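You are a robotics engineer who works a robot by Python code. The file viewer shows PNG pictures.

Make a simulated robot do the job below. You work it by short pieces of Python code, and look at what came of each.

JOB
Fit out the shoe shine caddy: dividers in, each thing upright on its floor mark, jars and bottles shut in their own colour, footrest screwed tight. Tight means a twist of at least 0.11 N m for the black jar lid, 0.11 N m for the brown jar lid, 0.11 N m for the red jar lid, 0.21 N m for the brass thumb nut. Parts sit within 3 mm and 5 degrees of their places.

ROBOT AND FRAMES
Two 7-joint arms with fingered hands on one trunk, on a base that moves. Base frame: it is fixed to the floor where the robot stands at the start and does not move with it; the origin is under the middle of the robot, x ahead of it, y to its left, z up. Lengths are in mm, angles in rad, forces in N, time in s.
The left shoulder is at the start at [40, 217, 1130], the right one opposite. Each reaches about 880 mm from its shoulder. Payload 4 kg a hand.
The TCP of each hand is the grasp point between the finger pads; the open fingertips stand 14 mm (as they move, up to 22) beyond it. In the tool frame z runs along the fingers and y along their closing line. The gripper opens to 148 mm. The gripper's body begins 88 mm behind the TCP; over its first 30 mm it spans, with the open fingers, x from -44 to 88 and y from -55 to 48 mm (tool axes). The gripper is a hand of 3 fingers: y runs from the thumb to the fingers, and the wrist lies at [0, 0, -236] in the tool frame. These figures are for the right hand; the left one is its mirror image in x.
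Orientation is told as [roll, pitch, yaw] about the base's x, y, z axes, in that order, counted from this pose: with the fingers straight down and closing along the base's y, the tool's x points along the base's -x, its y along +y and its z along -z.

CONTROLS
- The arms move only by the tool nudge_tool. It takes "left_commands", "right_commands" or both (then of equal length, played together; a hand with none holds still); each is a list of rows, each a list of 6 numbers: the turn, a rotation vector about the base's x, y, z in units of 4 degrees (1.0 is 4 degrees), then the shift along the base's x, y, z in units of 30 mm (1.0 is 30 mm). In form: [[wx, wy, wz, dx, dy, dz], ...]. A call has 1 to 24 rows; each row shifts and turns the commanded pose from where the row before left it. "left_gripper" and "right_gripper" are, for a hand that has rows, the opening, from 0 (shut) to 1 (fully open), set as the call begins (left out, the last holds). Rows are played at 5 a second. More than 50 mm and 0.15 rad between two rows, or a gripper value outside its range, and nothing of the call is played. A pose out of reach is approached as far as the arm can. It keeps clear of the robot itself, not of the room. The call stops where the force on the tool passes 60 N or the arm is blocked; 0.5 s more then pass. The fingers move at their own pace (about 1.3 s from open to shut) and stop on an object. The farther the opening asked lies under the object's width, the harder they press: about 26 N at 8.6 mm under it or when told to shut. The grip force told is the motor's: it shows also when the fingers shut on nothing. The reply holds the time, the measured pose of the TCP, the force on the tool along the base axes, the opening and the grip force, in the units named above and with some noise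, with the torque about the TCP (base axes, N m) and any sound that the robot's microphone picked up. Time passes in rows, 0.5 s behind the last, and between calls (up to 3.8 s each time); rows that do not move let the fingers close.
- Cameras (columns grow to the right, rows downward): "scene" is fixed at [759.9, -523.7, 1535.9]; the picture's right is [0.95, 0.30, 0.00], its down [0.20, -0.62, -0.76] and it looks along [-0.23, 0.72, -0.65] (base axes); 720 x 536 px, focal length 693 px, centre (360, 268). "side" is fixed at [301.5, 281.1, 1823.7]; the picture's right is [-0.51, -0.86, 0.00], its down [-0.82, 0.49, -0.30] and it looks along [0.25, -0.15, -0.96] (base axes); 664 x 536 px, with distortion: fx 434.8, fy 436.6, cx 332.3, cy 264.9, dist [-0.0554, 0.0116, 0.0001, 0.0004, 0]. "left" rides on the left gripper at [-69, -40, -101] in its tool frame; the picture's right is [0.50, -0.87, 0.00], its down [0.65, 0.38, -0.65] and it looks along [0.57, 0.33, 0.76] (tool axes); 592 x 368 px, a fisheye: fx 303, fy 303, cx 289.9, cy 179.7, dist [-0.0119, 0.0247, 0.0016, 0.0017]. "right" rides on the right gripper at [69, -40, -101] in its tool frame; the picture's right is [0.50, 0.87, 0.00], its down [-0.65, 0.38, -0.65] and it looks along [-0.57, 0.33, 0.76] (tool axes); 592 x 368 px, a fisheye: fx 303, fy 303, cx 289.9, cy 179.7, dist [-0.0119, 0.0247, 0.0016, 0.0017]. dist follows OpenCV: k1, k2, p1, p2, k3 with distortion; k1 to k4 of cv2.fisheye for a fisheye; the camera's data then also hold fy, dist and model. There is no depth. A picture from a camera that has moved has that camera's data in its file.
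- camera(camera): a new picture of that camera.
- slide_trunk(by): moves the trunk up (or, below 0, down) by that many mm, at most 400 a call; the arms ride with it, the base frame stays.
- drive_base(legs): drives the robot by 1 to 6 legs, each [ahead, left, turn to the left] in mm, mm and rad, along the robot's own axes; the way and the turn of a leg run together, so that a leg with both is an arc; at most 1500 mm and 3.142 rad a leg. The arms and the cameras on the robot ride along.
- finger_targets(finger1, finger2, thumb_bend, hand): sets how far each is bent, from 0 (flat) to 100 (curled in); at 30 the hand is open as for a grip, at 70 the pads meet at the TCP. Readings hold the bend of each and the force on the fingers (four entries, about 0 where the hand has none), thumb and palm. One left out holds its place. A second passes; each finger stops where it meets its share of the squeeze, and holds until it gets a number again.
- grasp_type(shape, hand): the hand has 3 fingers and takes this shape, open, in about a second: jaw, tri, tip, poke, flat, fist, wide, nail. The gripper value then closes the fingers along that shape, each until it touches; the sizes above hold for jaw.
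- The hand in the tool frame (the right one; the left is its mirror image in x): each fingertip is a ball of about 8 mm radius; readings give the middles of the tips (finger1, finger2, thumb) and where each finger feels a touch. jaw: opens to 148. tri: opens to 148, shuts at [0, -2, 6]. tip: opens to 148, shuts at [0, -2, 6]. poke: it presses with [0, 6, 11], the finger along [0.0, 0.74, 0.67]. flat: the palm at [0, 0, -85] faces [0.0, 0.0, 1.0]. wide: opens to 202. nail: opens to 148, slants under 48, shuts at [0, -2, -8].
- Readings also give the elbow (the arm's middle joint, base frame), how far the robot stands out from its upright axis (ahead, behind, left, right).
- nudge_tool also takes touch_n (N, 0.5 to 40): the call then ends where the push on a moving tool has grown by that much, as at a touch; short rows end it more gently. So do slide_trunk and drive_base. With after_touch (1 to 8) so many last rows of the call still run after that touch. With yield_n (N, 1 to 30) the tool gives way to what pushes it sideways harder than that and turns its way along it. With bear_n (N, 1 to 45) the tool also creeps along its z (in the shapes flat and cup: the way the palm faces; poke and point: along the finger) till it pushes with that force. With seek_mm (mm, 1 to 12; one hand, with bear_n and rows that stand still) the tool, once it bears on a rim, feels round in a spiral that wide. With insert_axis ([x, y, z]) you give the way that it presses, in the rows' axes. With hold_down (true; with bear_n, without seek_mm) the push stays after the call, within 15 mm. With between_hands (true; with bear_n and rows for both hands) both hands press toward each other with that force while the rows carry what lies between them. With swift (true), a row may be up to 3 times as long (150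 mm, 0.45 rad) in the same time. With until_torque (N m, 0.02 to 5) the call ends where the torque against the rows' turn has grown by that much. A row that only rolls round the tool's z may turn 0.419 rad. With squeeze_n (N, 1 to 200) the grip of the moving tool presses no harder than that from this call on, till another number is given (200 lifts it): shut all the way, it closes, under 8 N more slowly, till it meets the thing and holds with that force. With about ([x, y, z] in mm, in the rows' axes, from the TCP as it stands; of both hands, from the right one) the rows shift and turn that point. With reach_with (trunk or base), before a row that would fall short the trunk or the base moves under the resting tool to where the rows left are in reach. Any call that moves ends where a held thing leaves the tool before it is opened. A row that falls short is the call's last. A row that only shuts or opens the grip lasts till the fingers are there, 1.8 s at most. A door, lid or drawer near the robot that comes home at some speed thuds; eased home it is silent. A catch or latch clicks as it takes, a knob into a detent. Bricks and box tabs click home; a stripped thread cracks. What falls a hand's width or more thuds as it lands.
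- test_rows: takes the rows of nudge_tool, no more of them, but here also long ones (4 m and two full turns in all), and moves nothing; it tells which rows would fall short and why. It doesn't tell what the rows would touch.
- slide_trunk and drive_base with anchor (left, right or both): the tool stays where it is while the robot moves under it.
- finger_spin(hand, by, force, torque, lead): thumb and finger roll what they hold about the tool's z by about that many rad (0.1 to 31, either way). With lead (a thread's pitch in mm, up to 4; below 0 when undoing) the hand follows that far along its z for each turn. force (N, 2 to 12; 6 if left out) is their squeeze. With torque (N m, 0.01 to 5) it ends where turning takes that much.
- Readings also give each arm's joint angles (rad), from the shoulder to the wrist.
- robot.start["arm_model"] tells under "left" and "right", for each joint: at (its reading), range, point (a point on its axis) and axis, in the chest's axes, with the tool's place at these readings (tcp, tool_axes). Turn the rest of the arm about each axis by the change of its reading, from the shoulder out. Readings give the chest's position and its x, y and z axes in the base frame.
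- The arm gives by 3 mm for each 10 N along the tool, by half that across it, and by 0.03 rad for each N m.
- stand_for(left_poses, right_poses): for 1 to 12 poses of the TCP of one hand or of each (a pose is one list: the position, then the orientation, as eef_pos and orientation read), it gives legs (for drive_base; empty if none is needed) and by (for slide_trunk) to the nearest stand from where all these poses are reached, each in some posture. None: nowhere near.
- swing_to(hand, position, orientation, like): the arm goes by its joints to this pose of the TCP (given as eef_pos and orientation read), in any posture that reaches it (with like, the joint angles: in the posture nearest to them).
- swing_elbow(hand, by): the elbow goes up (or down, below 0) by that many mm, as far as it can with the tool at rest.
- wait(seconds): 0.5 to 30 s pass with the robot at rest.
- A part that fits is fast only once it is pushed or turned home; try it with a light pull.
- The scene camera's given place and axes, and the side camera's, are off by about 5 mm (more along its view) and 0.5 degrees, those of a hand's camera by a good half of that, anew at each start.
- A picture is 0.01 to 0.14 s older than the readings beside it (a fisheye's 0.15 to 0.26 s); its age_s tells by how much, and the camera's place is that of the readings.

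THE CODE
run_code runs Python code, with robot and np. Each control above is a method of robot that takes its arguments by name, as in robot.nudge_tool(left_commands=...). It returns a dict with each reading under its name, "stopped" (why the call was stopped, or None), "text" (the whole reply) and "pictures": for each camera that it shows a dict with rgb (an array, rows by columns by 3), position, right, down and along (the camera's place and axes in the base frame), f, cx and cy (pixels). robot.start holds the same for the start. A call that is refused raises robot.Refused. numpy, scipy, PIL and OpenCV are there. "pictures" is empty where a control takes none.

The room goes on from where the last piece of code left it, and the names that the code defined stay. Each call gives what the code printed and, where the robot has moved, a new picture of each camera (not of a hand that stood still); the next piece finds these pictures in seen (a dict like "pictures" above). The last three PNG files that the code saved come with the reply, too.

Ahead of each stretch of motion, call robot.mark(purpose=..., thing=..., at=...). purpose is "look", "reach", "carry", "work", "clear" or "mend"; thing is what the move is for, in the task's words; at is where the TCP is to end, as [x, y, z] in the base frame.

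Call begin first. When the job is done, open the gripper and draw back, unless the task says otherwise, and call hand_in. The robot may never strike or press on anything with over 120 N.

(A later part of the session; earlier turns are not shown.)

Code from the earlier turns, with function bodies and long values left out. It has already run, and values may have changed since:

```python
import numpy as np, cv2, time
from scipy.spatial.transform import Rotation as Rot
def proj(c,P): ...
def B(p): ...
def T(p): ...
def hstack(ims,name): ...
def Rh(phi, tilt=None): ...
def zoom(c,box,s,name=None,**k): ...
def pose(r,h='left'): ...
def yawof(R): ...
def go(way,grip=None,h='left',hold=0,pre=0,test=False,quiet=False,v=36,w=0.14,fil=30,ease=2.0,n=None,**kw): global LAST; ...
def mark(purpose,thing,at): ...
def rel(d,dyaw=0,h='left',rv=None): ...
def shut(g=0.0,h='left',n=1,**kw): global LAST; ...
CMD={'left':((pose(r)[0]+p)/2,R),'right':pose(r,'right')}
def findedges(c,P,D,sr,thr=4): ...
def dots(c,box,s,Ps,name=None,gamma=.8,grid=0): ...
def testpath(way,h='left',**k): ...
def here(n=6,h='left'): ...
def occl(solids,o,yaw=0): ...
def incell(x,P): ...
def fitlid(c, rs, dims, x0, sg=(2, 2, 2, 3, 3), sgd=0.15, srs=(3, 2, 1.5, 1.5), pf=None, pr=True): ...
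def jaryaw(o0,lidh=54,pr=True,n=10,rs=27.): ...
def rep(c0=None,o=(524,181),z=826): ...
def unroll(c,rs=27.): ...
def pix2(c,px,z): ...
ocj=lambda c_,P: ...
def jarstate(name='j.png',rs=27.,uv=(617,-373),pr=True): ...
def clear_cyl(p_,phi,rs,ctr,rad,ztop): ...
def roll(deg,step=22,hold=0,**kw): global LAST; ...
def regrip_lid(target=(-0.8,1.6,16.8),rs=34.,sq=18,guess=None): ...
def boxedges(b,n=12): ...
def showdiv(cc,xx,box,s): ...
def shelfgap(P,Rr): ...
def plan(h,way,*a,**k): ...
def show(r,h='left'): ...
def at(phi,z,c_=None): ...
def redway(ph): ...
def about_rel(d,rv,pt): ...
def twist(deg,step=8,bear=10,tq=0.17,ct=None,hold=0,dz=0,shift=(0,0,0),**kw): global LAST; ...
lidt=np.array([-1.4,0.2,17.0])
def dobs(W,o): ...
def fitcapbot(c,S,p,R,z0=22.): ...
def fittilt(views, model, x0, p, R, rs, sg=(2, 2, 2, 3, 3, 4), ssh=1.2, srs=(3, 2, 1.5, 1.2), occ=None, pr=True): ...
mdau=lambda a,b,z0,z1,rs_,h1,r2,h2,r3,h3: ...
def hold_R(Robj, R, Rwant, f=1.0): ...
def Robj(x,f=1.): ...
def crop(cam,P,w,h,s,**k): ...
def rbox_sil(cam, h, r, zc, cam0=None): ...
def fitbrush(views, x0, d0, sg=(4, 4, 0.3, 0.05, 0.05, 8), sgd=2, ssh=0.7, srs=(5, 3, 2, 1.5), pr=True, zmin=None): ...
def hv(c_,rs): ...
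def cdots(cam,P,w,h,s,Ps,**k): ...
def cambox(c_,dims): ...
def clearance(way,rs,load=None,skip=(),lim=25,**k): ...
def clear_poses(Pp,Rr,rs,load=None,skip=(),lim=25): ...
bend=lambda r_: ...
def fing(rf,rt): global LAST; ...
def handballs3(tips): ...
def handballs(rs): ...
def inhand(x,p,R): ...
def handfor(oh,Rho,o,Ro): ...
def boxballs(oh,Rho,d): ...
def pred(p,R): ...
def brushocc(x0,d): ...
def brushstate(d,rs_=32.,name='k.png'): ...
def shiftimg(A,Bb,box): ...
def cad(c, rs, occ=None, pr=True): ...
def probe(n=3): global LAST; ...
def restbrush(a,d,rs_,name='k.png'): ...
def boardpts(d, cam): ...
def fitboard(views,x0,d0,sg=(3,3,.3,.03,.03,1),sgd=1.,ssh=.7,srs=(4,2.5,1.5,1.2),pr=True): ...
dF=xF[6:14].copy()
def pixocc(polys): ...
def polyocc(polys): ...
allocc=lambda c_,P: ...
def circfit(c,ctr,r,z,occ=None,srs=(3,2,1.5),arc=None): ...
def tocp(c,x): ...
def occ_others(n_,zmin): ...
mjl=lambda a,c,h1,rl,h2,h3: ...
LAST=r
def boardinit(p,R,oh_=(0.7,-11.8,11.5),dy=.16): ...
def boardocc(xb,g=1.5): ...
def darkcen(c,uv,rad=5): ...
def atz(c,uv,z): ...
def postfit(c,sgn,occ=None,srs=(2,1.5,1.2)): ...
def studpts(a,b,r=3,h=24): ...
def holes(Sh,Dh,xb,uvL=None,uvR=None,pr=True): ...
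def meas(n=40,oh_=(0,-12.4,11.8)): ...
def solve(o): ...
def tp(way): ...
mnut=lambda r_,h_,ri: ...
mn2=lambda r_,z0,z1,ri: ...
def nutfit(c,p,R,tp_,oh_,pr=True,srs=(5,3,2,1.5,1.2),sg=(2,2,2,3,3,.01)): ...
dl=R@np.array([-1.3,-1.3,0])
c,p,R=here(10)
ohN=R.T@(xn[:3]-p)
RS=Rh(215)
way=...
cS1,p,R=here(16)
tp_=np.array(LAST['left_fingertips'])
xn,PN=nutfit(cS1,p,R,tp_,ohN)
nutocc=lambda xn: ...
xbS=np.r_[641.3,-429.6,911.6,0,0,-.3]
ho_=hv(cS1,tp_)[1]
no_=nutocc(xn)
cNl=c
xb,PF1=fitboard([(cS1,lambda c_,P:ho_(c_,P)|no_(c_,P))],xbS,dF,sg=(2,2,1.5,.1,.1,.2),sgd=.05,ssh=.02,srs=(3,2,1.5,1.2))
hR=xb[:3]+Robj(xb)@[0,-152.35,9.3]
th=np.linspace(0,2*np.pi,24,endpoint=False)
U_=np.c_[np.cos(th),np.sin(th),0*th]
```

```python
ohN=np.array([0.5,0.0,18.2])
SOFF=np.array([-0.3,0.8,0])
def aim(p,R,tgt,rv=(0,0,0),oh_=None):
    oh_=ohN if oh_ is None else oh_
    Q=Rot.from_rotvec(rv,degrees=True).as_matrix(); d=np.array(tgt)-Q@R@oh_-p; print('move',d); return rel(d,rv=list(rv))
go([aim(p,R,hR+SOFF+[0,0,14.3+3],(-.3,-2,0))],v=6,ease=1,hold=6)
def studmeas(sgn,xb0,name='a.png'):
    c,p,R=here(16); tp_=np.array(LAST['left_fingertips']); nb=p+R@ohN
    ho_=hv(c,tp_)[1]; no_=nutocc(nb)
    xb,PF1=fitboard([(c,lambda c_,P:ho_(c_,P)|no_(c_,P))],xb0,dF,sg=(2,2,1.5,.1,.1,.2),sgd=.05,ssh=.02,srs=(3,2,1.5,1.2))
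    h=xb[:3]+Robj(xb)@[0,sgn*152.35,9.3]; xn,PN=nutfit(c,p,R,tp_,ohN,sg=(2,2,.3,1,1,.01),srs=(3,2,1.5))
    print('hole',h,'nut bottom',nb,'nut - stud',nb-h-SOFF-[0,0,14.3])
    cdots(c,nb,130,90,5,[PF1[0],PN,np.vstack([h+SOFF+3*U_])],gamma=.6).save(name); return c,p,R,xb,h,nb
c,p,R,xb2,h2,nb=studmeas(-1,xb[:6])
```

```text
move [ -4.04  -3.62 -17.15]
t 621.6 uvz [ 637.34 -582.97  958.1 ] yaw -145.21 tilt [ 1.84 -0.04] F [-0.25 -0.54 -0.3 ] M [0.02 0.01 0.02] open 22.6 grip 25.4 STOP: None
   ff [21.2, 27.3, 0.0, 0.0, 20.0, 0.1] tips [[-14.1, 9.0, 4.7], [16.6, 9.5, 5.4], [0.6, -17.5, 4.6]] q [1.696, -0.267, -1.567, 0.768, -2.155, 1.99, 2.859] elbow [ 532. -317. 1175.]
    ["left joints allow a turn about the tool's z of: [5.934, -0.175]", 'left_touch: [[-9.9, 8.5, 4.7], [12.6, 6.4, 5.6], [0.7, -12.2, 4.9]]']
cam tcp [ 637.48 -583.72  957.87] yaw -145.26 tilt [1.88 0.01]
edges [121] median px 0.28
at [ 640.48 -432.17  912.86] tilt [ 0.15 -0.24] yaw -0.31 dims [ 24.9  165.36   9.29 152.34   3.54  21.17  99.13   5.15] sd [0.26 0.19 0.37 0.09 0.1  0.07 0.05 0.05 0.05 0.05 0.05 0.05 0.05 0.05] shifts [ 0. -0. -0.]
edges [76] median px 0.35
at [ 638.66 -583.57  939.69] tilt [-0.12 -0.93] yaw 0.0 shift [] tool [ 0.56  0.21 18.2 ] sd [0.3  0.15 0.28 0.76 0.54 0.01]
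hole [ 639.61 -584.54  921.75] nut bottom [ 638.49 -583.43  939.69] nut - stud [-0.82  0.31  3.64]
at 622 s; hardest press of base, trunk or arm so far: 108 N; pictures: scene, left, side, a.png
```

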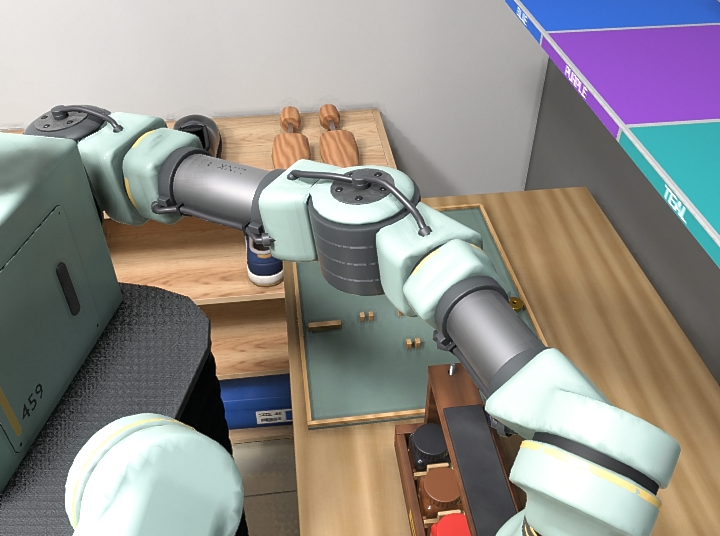

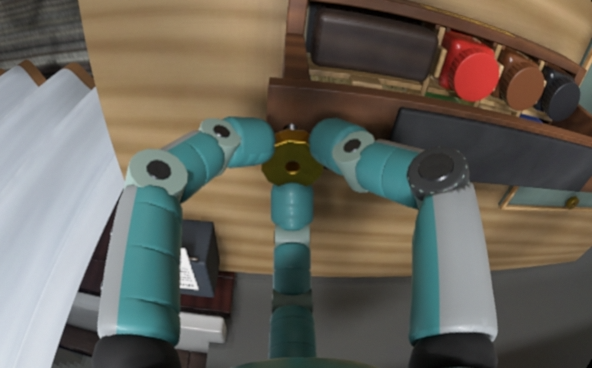

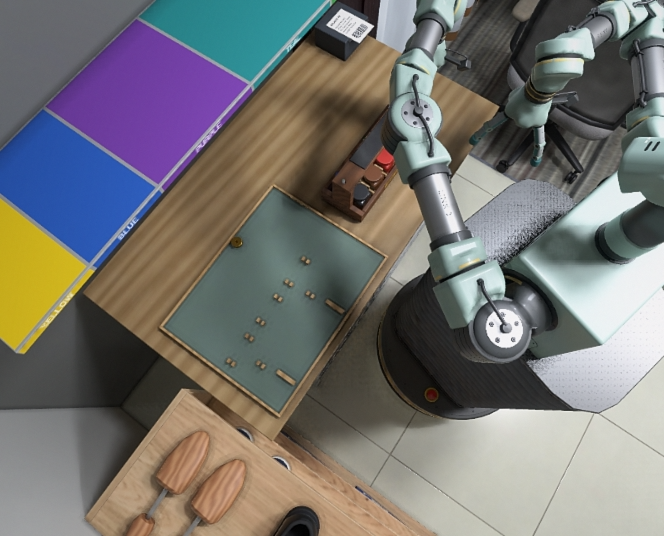

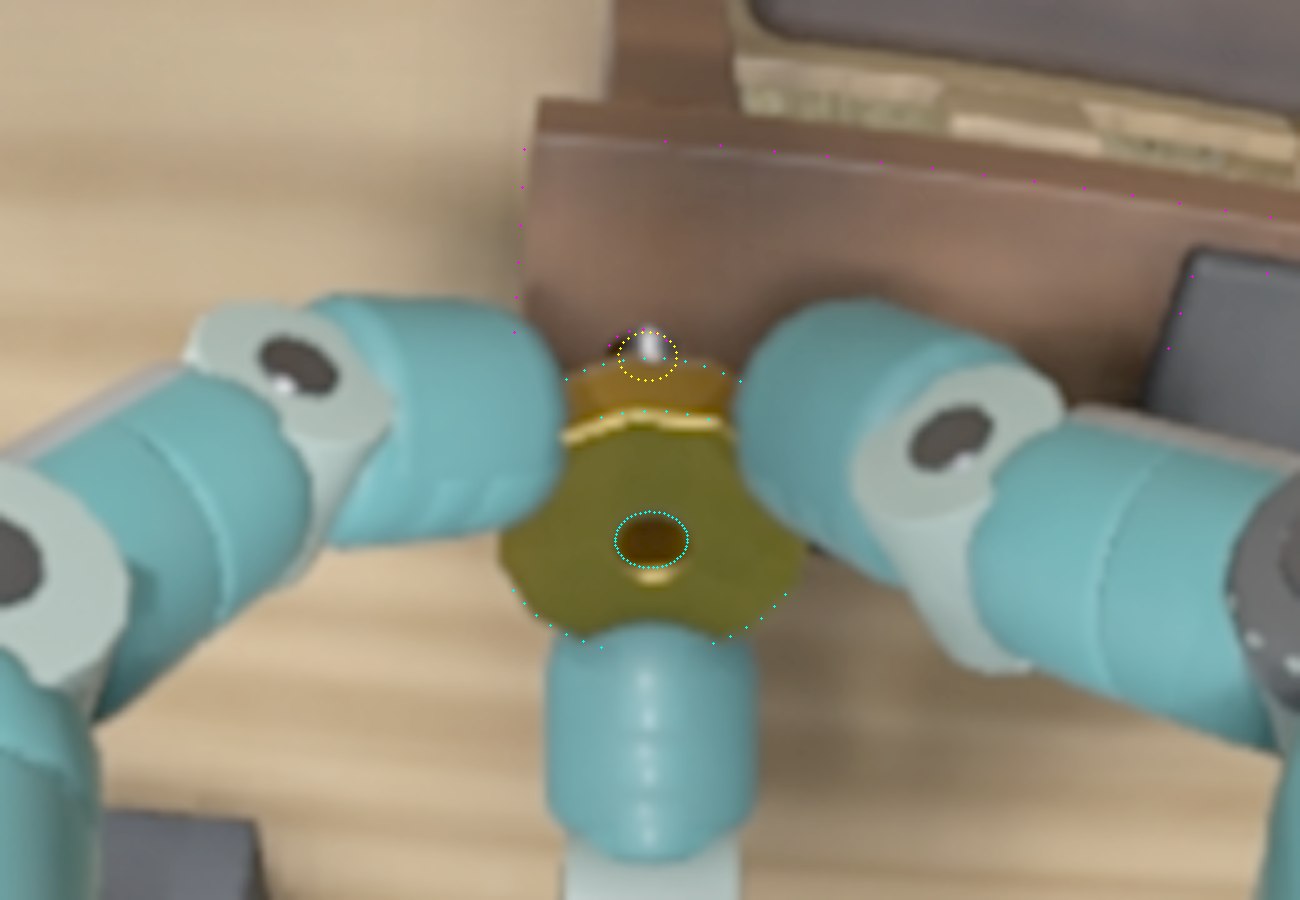

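```python
z0_=pose(LAST)[0][2]
go([rel([0.3,-0.15,-2]),rel([0.3,-0.15,-18])],v=1.6,ease=0,fil=0,touch_n=4)
print('sank',z0_-pose(LAST)[0][2])
c,p,R,xb2,h2,nb=studmeas(-1,xb2[:6])
```

```text
t 623.4 uvz [ 637.85 -583.54  951.4 ] yaw -145.21 tilt [ 1.84 -0.04] F [ 0.32 -0.26  0.6 ] M [ 0.01 -0.03 -0.02] open 23.5 grip 26.2 STOP: stopped in row 7 (left hand): the force on the tool changed by as much as was asked; the commanded pose now lies on the row's line, as far along as the tool got
   ff [21.7, 28.2, 0.0, 0.1, 20.4, 0.0] tips [[-15.1, 8.4, 5.6], [15.8, 10.0, 4.9], [0.5, -17.4, 3.6]] q [1.686, -0.265, -1.569, 0.771, -2.159, 1.979, 2.866] elbow [ 534. -316. 1173.]
    ["left joints allow a turn about the tool's z of: [5.934, -0.175]", 'left_touch: [[-10.1, 7.6, 5.6], [12.6, 8.2, 5.1], [1.0, -11.7, 4.3]]']
sank 6.7000000000000455
cam tcp [ 639.   -582.07  953.42] yaw -145.18 tilt [1.78 0.02]
edges [117] median px 0.26
at [ 639.95 -432.68  915.27] tilt [ 0.16 -0.37] yaw -0.13 dims [ 24.89 165.37   9.29 152.33   3.53  21.16  99.13   5.14] sd [0.26 0.3  0.38 0.09 0.1  0.06 0.05 0.05 0.05 0.05 0.05 0.05 0.05 0.05] shifts [-0. -0.  0.]
edges [73] median px 0.26
at [ 640.43 -582.09  935.15] tilt [ 0.16 -0.81] yaw 0.0 shift [] tool [ 0.69  0.51 18.31] sd [0.31 0.15 0.28 0.76 0.6  0.01]
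hole [ 639.53 -585.05  924.15] nut bottom [ 639.98 -581.78  935.25] nut - stud [ 0.74  2.47 -3.2 ]
at 623 s; hardest press of base, trunk or arm so far: 108 N; pictures: scene, left, side, a.png
```

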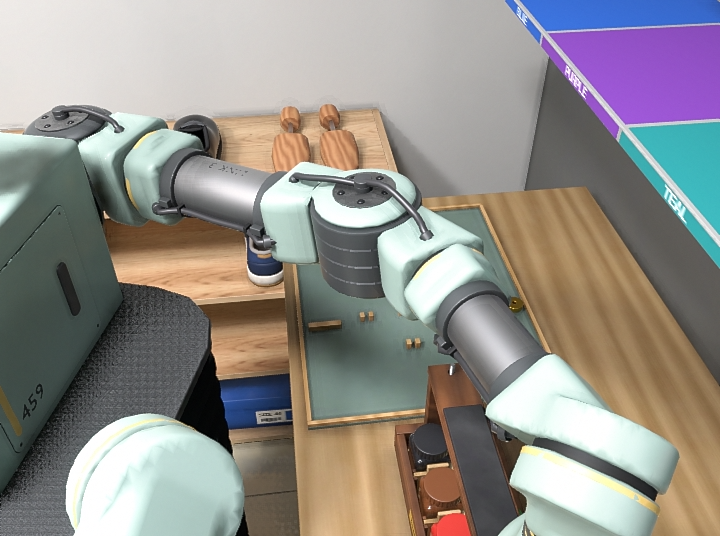

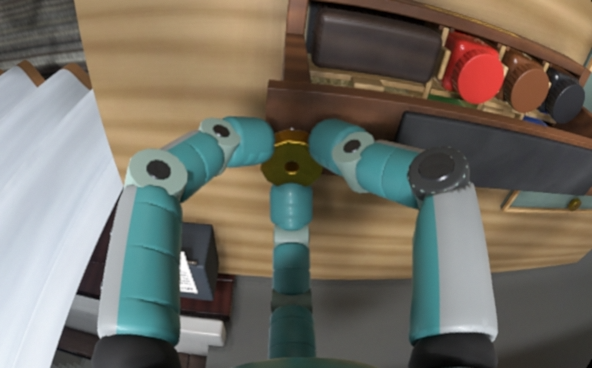

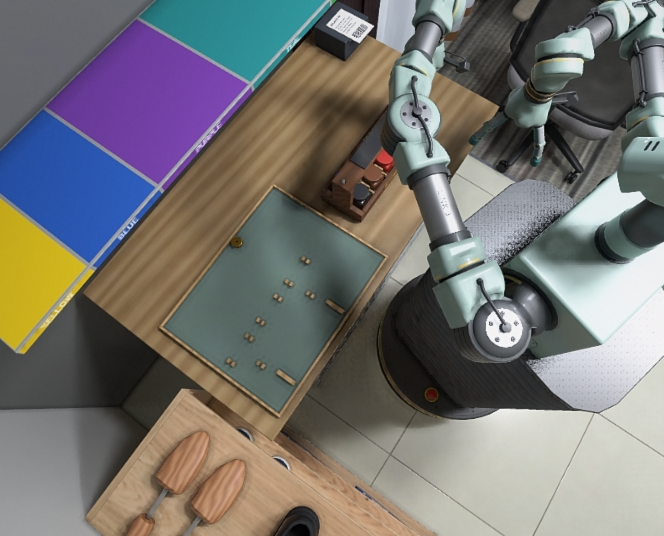

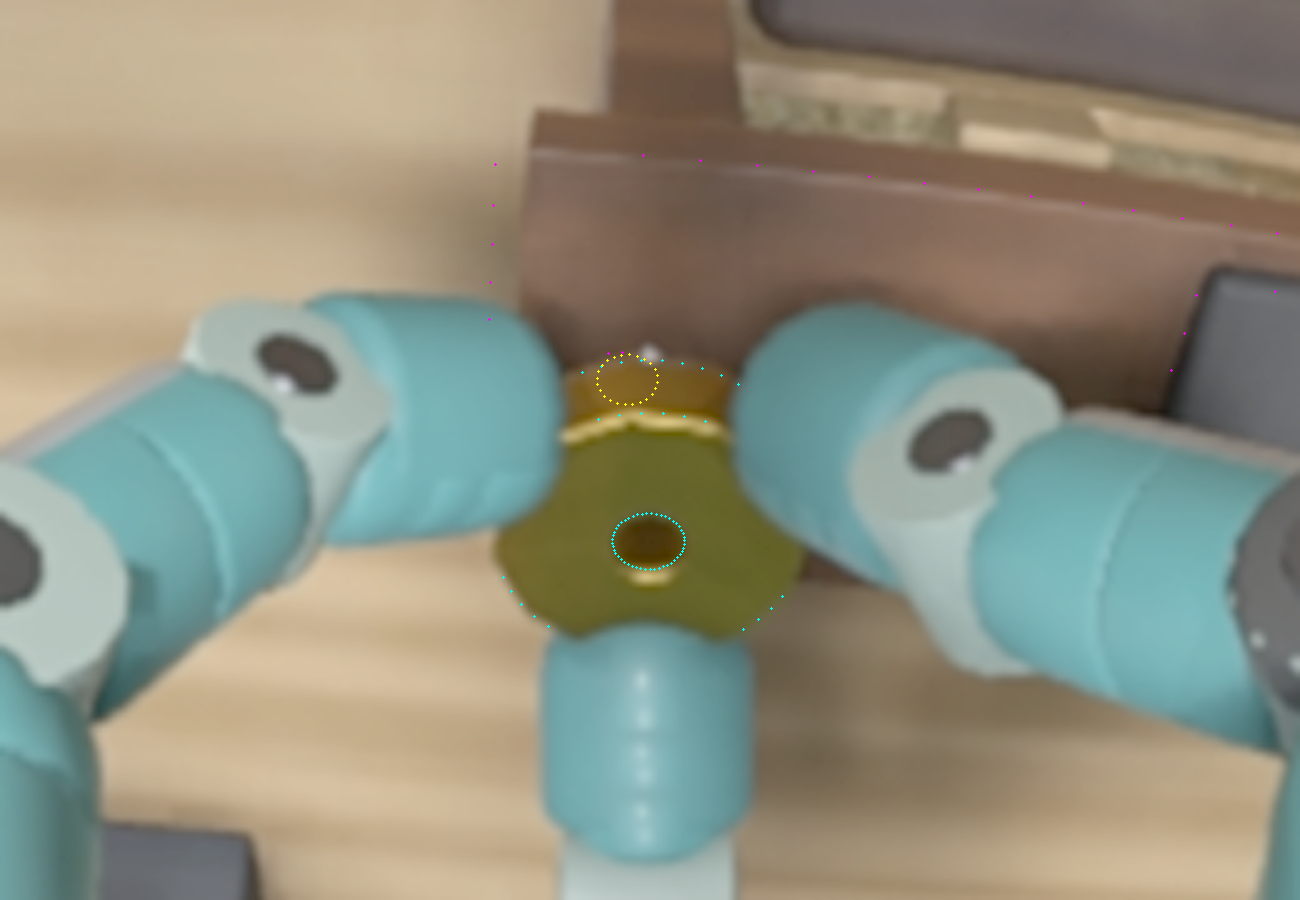

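```python
print(lidt)
mark('work','brass thumb nut',[639,-583,940])
lidt=np.array([0.9,0.7,10.])
def boardfit(c,xb0,occ,sgn=-1):
    best=None
    for du in (-1.5,1.5):
        for dv in (-2.5,0,2.5):
            x0=np.array(xb0[:6],float)+[du,dv,0,0,0,0]
            xb,PF=fitboard([(c,occ)],x0,dF,sg=(3,3,2,.1,.1,.15),sgd=.02,ssh=.02,srs=(3,2,1.5,1.2),pr=False)
            P,Dv,ok=boardpts(xb[6:14],Robj(xb).T@(T(c['position'])-xb[:3])); Pw=xb[:3]+P@Robj(xb).T; v=ok&~occ(c,Pw)&(sgn*P[:,1]>60)
            q,n_,ok2,w=findedges(c,Pw,Dv@Robj(xb).T,1.5); e=np.abs(((proj(c,B(Pw))-q)*n_).sum(1)); end=np.abs(Dv[:,0])>.9
            sc=((e<.8)&ok2&v)@(w*(1+2*end))
            if best is None or sc>best[0]: best=(sc,xb,PF[0])
    return best[1],best[2]
def nutstate(sgn,name='a.png',n=10):
    c,p,R=here(n); tp_=np.array(LAST['left_fingertips']); nb=p+R@ohN
    ho_=hv(c,tp_)[1]; no_=nutocc(nb)
    xb,PF=boardfit(c,np.r_[640.6,-430.8,912.6,0.1,-.1,-.33],lambda c_,P:ho_(c_,P)|no_(c_,P),sgn)
    h=xb[:3]+Robj(xb)@[0,sgn*152.35,9.3]; xn,PN=nutfit(c,p,R,tp_,ohN,sg=(2,2,.6,1,1,.01),srs=(3,2,1.5),pr=False)
    print('hole',h,'nut - hole',xn[:3]-h,'in tool',R.T@(xn[:3]-p),'tilt',xn[3:5])
    cdots(c,nb,130,90,5,[PF,PN],gamma=.6).save(name); return c,p,R
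nutstate(-1,'b.png')
r=twist(60,step=8,bear=6,tq=0.15)
c,p,R=nutstate(-1)
```

```text
[-1.4  0.2 17. ]
cam tcp [ 639.   -582.07  953.42] yaw -145.18 tilt [1.78 0.02]
hole [ 639.89 -582.72  923.12] nut - hole [ 0.75  0.64 11.82] in tool [ 0.86  0.62 18.53] tilt [ 0.08 -0.94]
t 625.6 uvz [ 638.38 -581.69  943.9 ] yaw 154.45 tilt [ 0.88 -1.88] F [1.78 1.93 3.4 ] M [0.04 0.02 0.01] open 23.9 grip 25.8 STOP: None
   ff [20.1, 29.3, 0.1, 0.1, 22.9, 0.0] tips [[-14.2, 8.6, 5.6], [17.1, 9.6, 5.3], [0.0, -16.9, 4.3]] q [1.698, -0.232, -1.641, 0.815, -2.021, 1.874, 1.873] elbow [ 539. -304. 1176.]
    ["left joints allow a turn about the tool's z of: [4.887, -1.222]", 'left_touch: [[-8.5, 8.2, 5.2], [12.8, 7.2, 6.0], [0.7, -13.7, 5.6]]']
cam tcp [ 639.36 -581.74  943.86] yaw 154.50 tilt [ 0.86 -1.92]
hole [ 639.68 -583.93  922.4 ] nut - hole [1.33 0.5  3.06] in tool [ 1.7   0.37 18.47] tilt [-0.32 -0.4 ]
at 626 s; hardest press of base, trunk or arm so far: 108 N; pictures: scene, left, side, b.png, a.png
```

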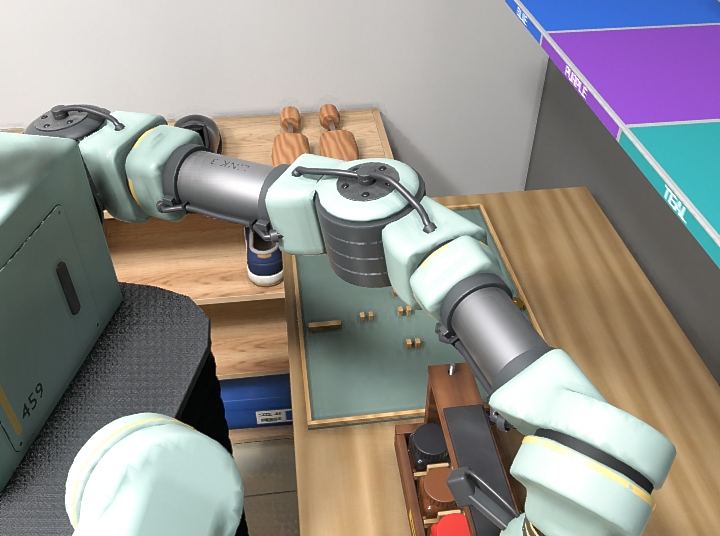

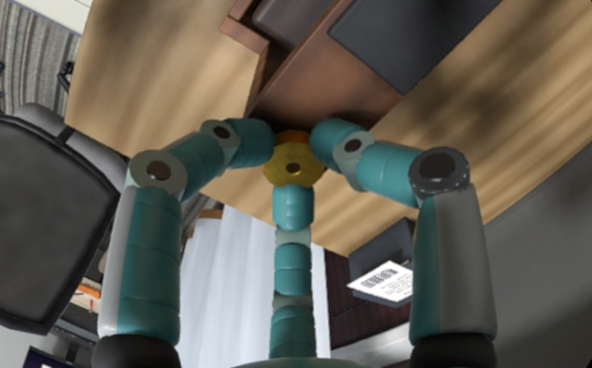

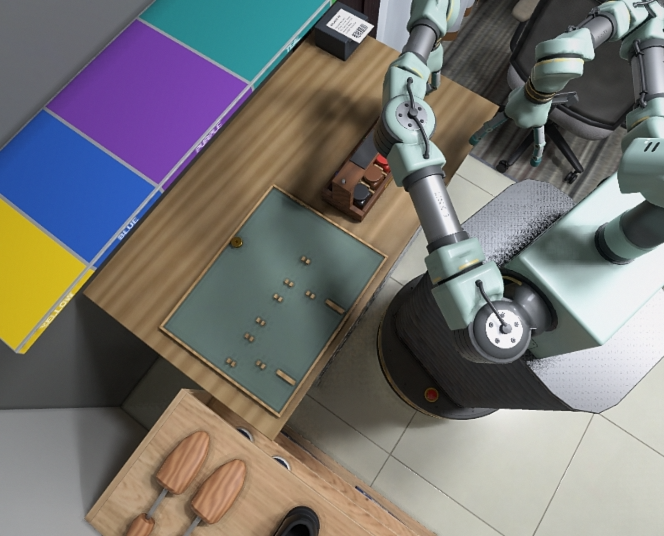

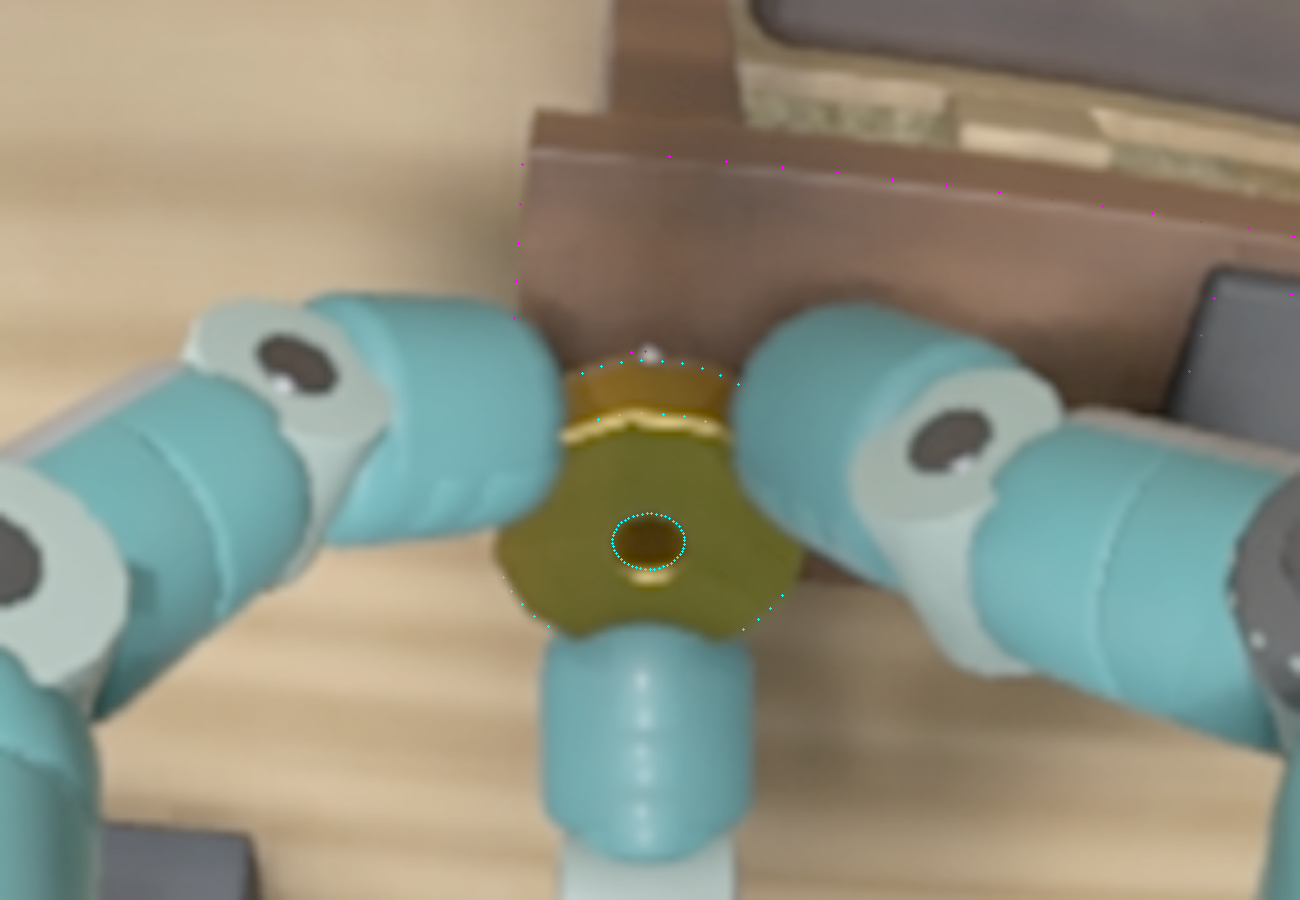

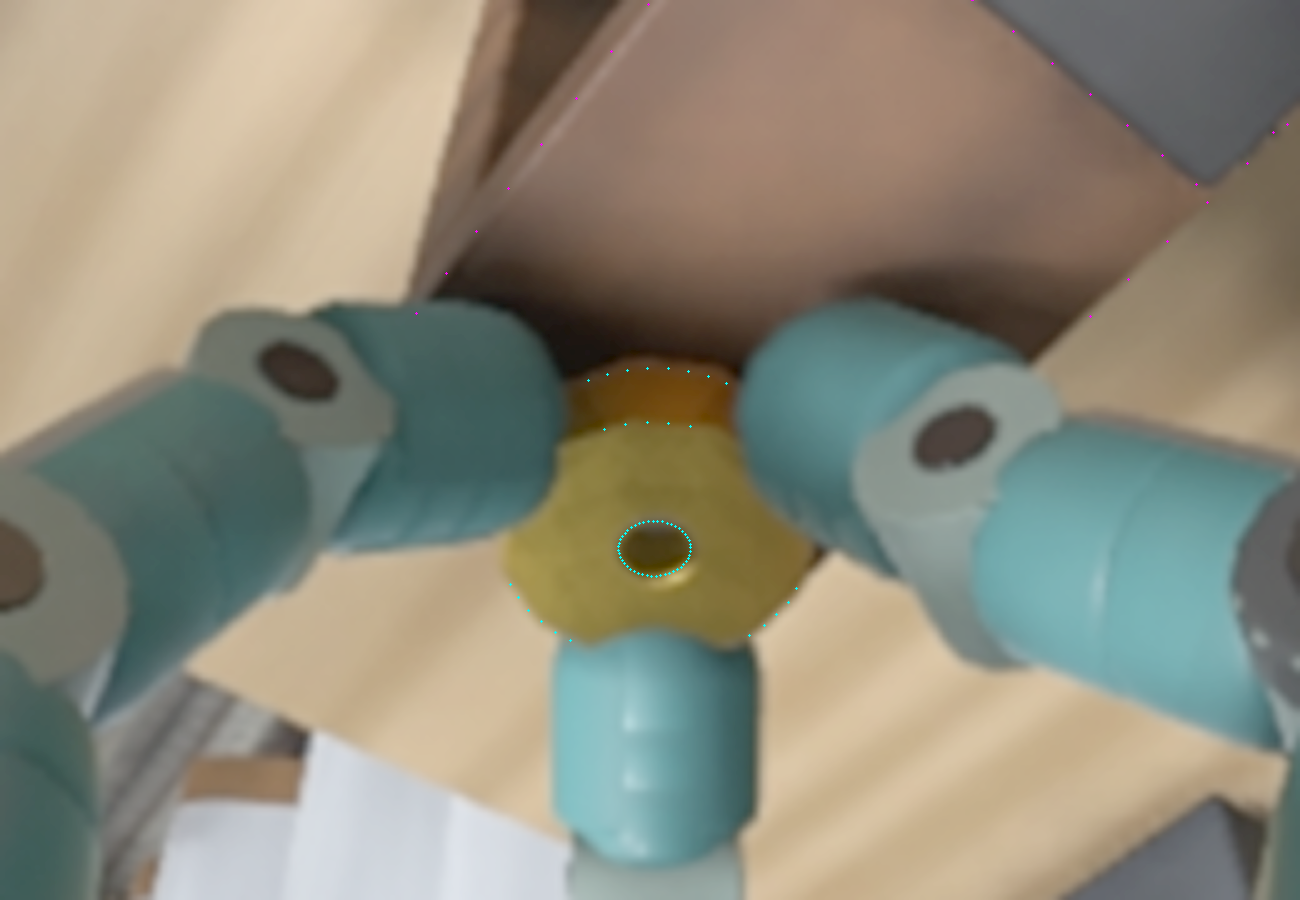

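```python
r=twist(130,step=9,bear=6,tq=0.15,shift=(.5,.5,0))
c,p,R=nutstate(-1)
```

```text
t 629.2 uvz [ 642.57 -582.87  944.7 ] yaw 24.62 tilt [-2.08  0.69] F [0.19 1.12 4.2 ] M [ 0.02 -0.03  0.04] open 23.5 grip 25.9 STOP: None
   ff [21.8, 27.6, 0.1, 0.1, 19.3, 0.1] tips [[-15.2, 9.2, 4.9], [15.9, 10.5, 4.8], [0.5, -17.0, 4.1]] q [1.74, -0.342, -1.833, 0.562, -1.799, 1.897, -0.572] elbow [ 514. -338. 1181.]
    ["left joints allow a turn about the tool's z of: [2.443, -3.665]", 'left_touch: [[-9.5, 7.9, 5.3], [12.2, 8.4, 5.5], [0.9, -11.7, 4.9]]']
cam tcp [ 641.37 -583.27  943.19] yaw 24.63 tilt [-2.03  0.75]
hole [ 640.54 -583.46  922.52] nut - hole [0.47 0.8  3.62] in tool [-0.39  0.24 17.06] tilt [0.87 0.18]
at 629 s; hardest press of base, trunk or arm so far: 108 N; pictures: scene, left, side, a.png
```

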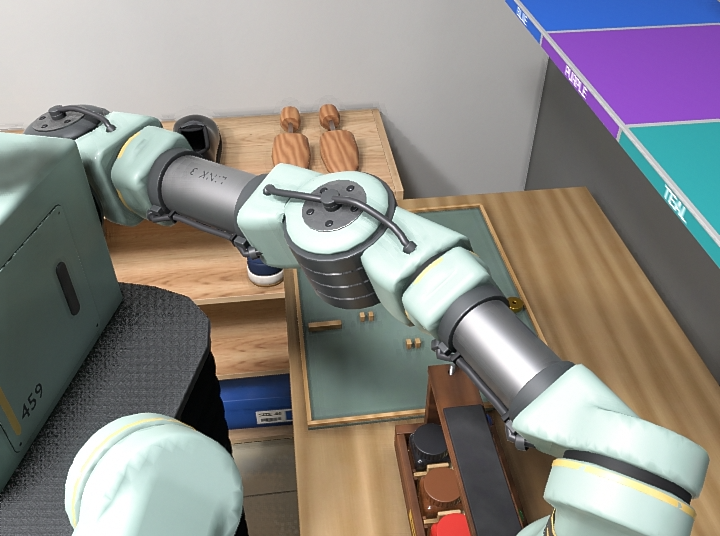

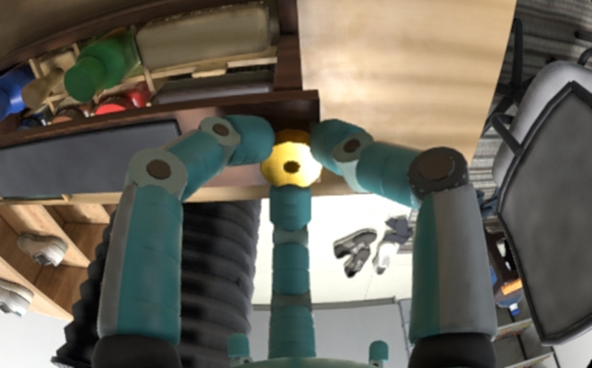

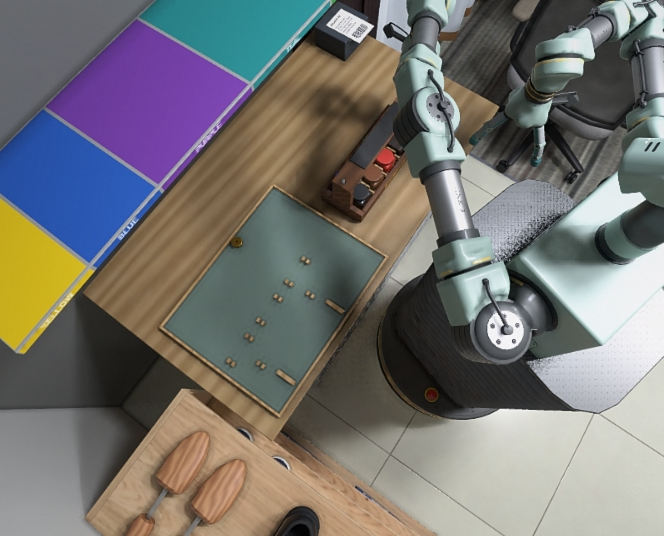

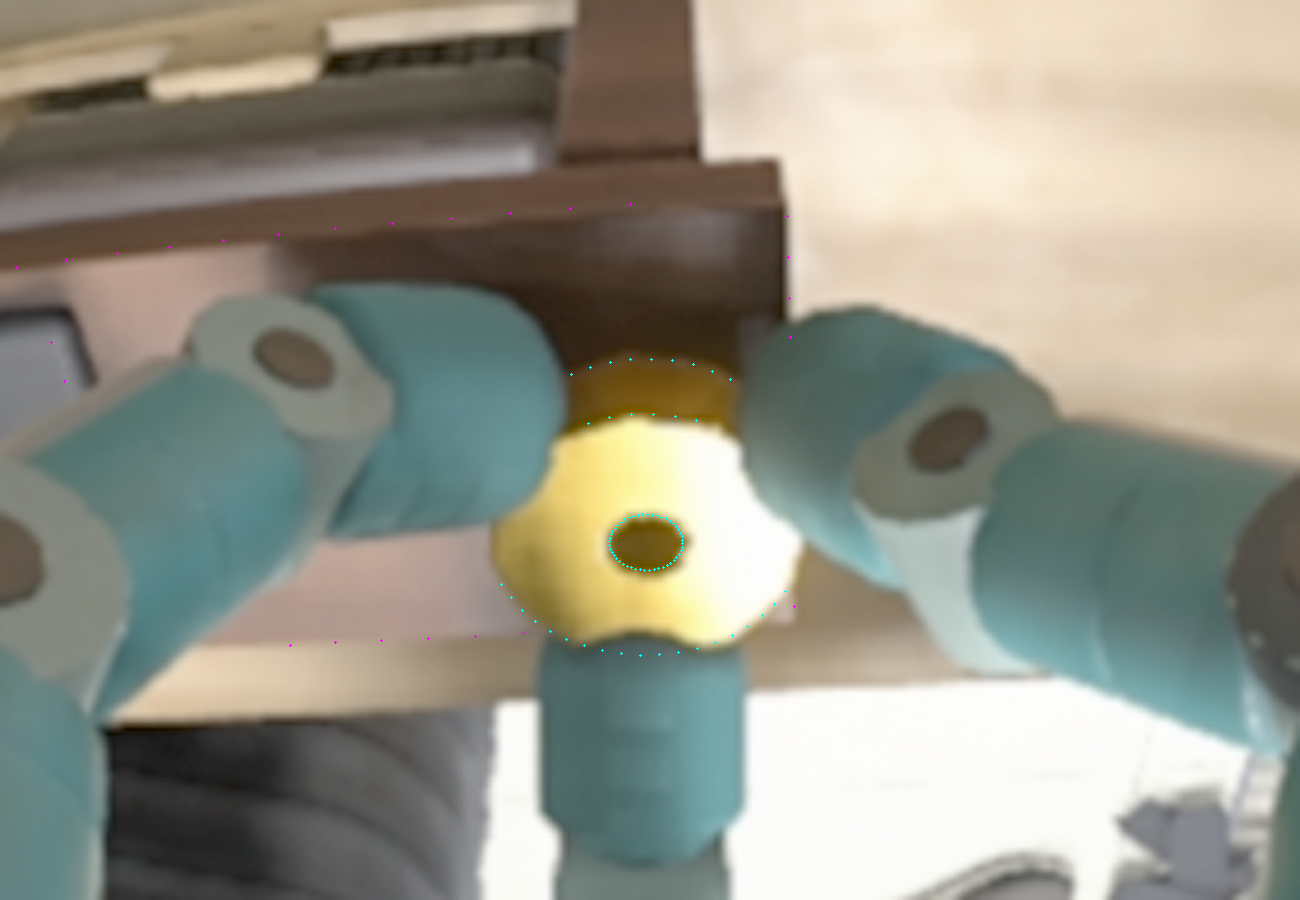

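```python
r=twist(134,step=9,bear=6,tq=0.15)
c,p,R=nutstate(-1)
```

```text
t 632.8 uvz [ 639.1  -585.12  942.6 ] yaw -109.45 tilt [1.79 0.95] F [0.02 0.76 5.1 ] M [-0.04  0.02  0.02] open 23.4 grip 26.6 STOP: None
   ff [20.4, 30.1, 0.1, 0.0, 20.9, 0.0] tips [[-13.9, 9.7, 5.1], [15.9, 10.5, 4.8], [0.5, -17.0, 4.1]] q [1.789, -0.311, -1.904, 0.719, -1.723, 1.78, -2.758] elbow [ 519. -328. 1195.]
    ["left joints allow a turn about the tool's z of: [0.175, -5.76]", 'left_touch: [[-9.9, 8.1, 5.2], [13.2, 8.4, 4.6], [0.1, -11.7, 3.6]]']
cam tcp [ 639.14 -582.2   943.37] yaw -109.42 tilt [1.8  0.87]
hole [ 641.88 -581.34  919.93] nut - hole [-1.61 -0.05  5.97] in tool [ 0.7   0.37 17.5 ] tilt [ 0.24 -0.86]
at 633 s; hardest press of base, trunk or arm so far: 108 N; pictures: scene, left, side, a.png
```

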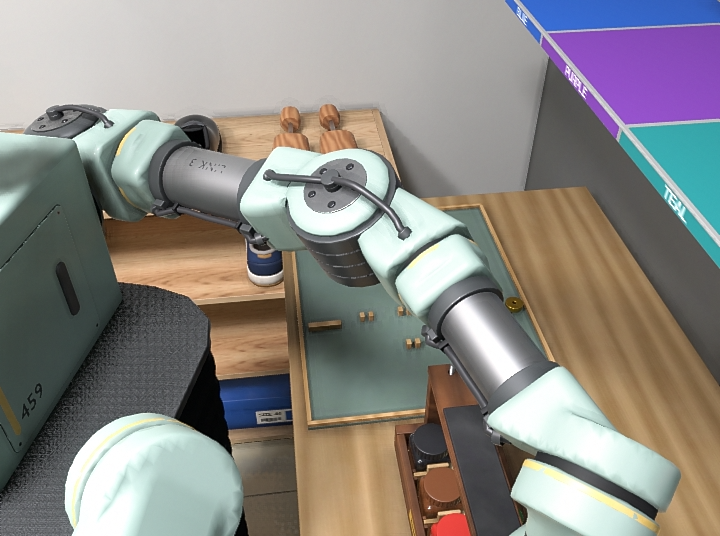

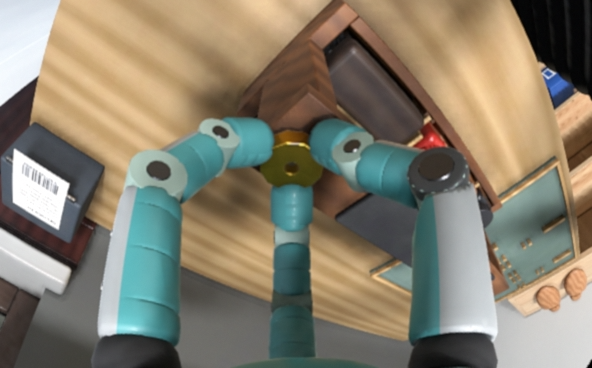

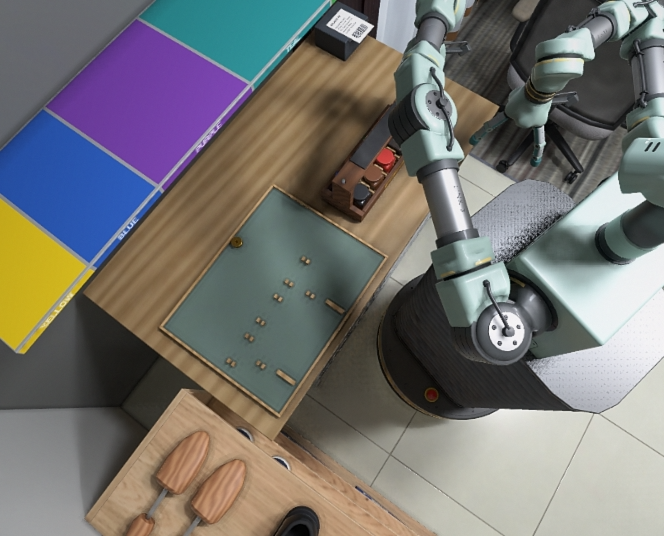

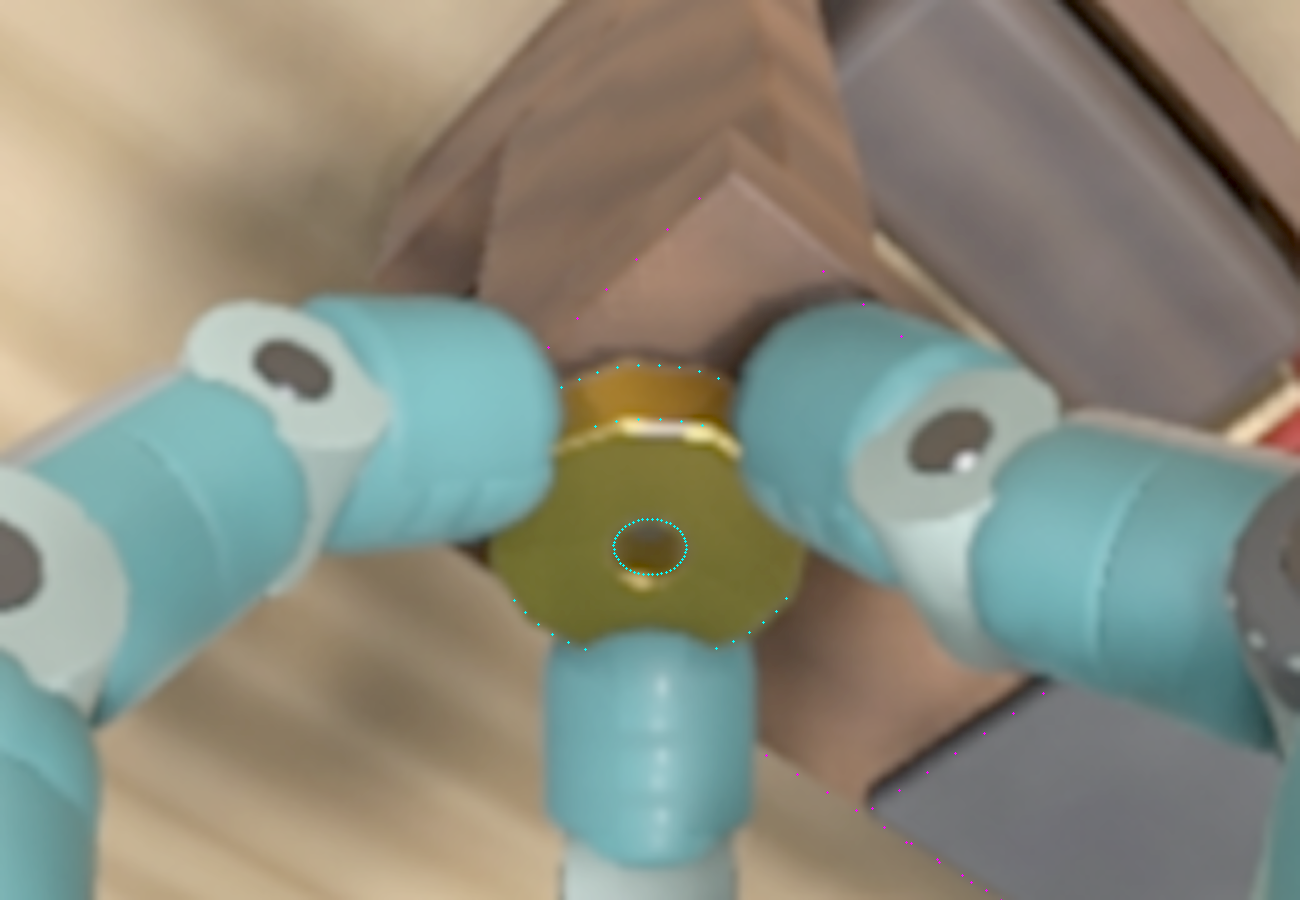

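```python
CMD['left']=pose(LAST)
shut((2*25-16)/148)
p0_,R0_=pose(LAST); CMD['left']=(p0_,R0_)
ctr=p0_+R0_@np.array([0.6,0.4,10.]); tg=np.r_[ctr[:2],p0_[2]+.5]
go([(tg,Rh(-100))],n=2,quiet=True)
roll(315)
shut((2*25-16)/148,n=2)
c,p,R=nutstate(-1)
```

```text
t 635.1 uvz [ 638.78 -584.86  942.8 ] yaw -109.45 tilt [1.78 1.07] F [ 0.17  0.36 -0.4 ] M [0.   0.01 0.  ] open 33.6 grip 0.0 STOP: None
   ff [0.0, 0.1, 0.0, 0.0, 0.1, 0.1] tips [[-20.9, 13.3, 5.7], [21.3, 11.7, 6.5], [0.8, -23.5, 6.6]] q [1.791, -0.309, -1.904, 0.726, -1.723, 1.782, -2.754] elbow [ 519. -325. 1195.]
    ["left joints allow a turn about the tool's z of: [0.175, -5.76]"]
t 640.3 uvz [ 639.96 -583.97  941.2 ] yaw -144.69 tilt [-0.05 -0.03] F [ 0.6   0.82 -0.5 ] M [-0.    0.01 -0.01] open 34.1 grip 0.1 STOP: None
   ff [0.1, 0.1, 0.0, 0.1, 0.0, 0.0] tips [[-20.9, 13.3, 5.7], [22.2, 12.2, 6.6], [0.5, -25.0, 5.9]] q [1.698, -0.283, -1.672, 0.707, -2.004, 1.909, 2.857] elbow [ 529. -320. 1172.]
    ["left joints allow a turn about the tool's z of: [5.76, -0.175]"]
t 640.7 uvz [ 639.74 -583.98  940.9 ] yaw -144.69 tilt [-0.05 -0.03] F [ 0.15 -0.62 -0.2 ] M [ 0.   -0.01 -0.02] open 34.1 grip 0.1 STOP: None
   ff [0.0, 0.1, 0.0, 0.0, 0.1, 0.0] tips [[-20.9, 13.3, 5.7], [22.2, 12.2, 6.6], [0.5, -25.0, 5.9]] q [1.698, -0.283, -1.674, 0.71, -2.004, 1.909, 2.859] elbow [ 529. -320. 1172.]
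    ["left joints allow a turn about the tool's z of: [5.76, -0.175]"]
cam tcp [ 640.15 -582.12  941.66] yaw -144.68 tilt [-0.1   0.02]
hole [ 638.93 -582.06  922.73] nut - hole [2.22 0.95 2.58] in tool [ 1.43 -0.23 16.35] tilt [ 0.48 -1.03]
at 641 s; hardest press of base, trunk or arm so far: 108 N; pictures: scene, left, side, a.png
```

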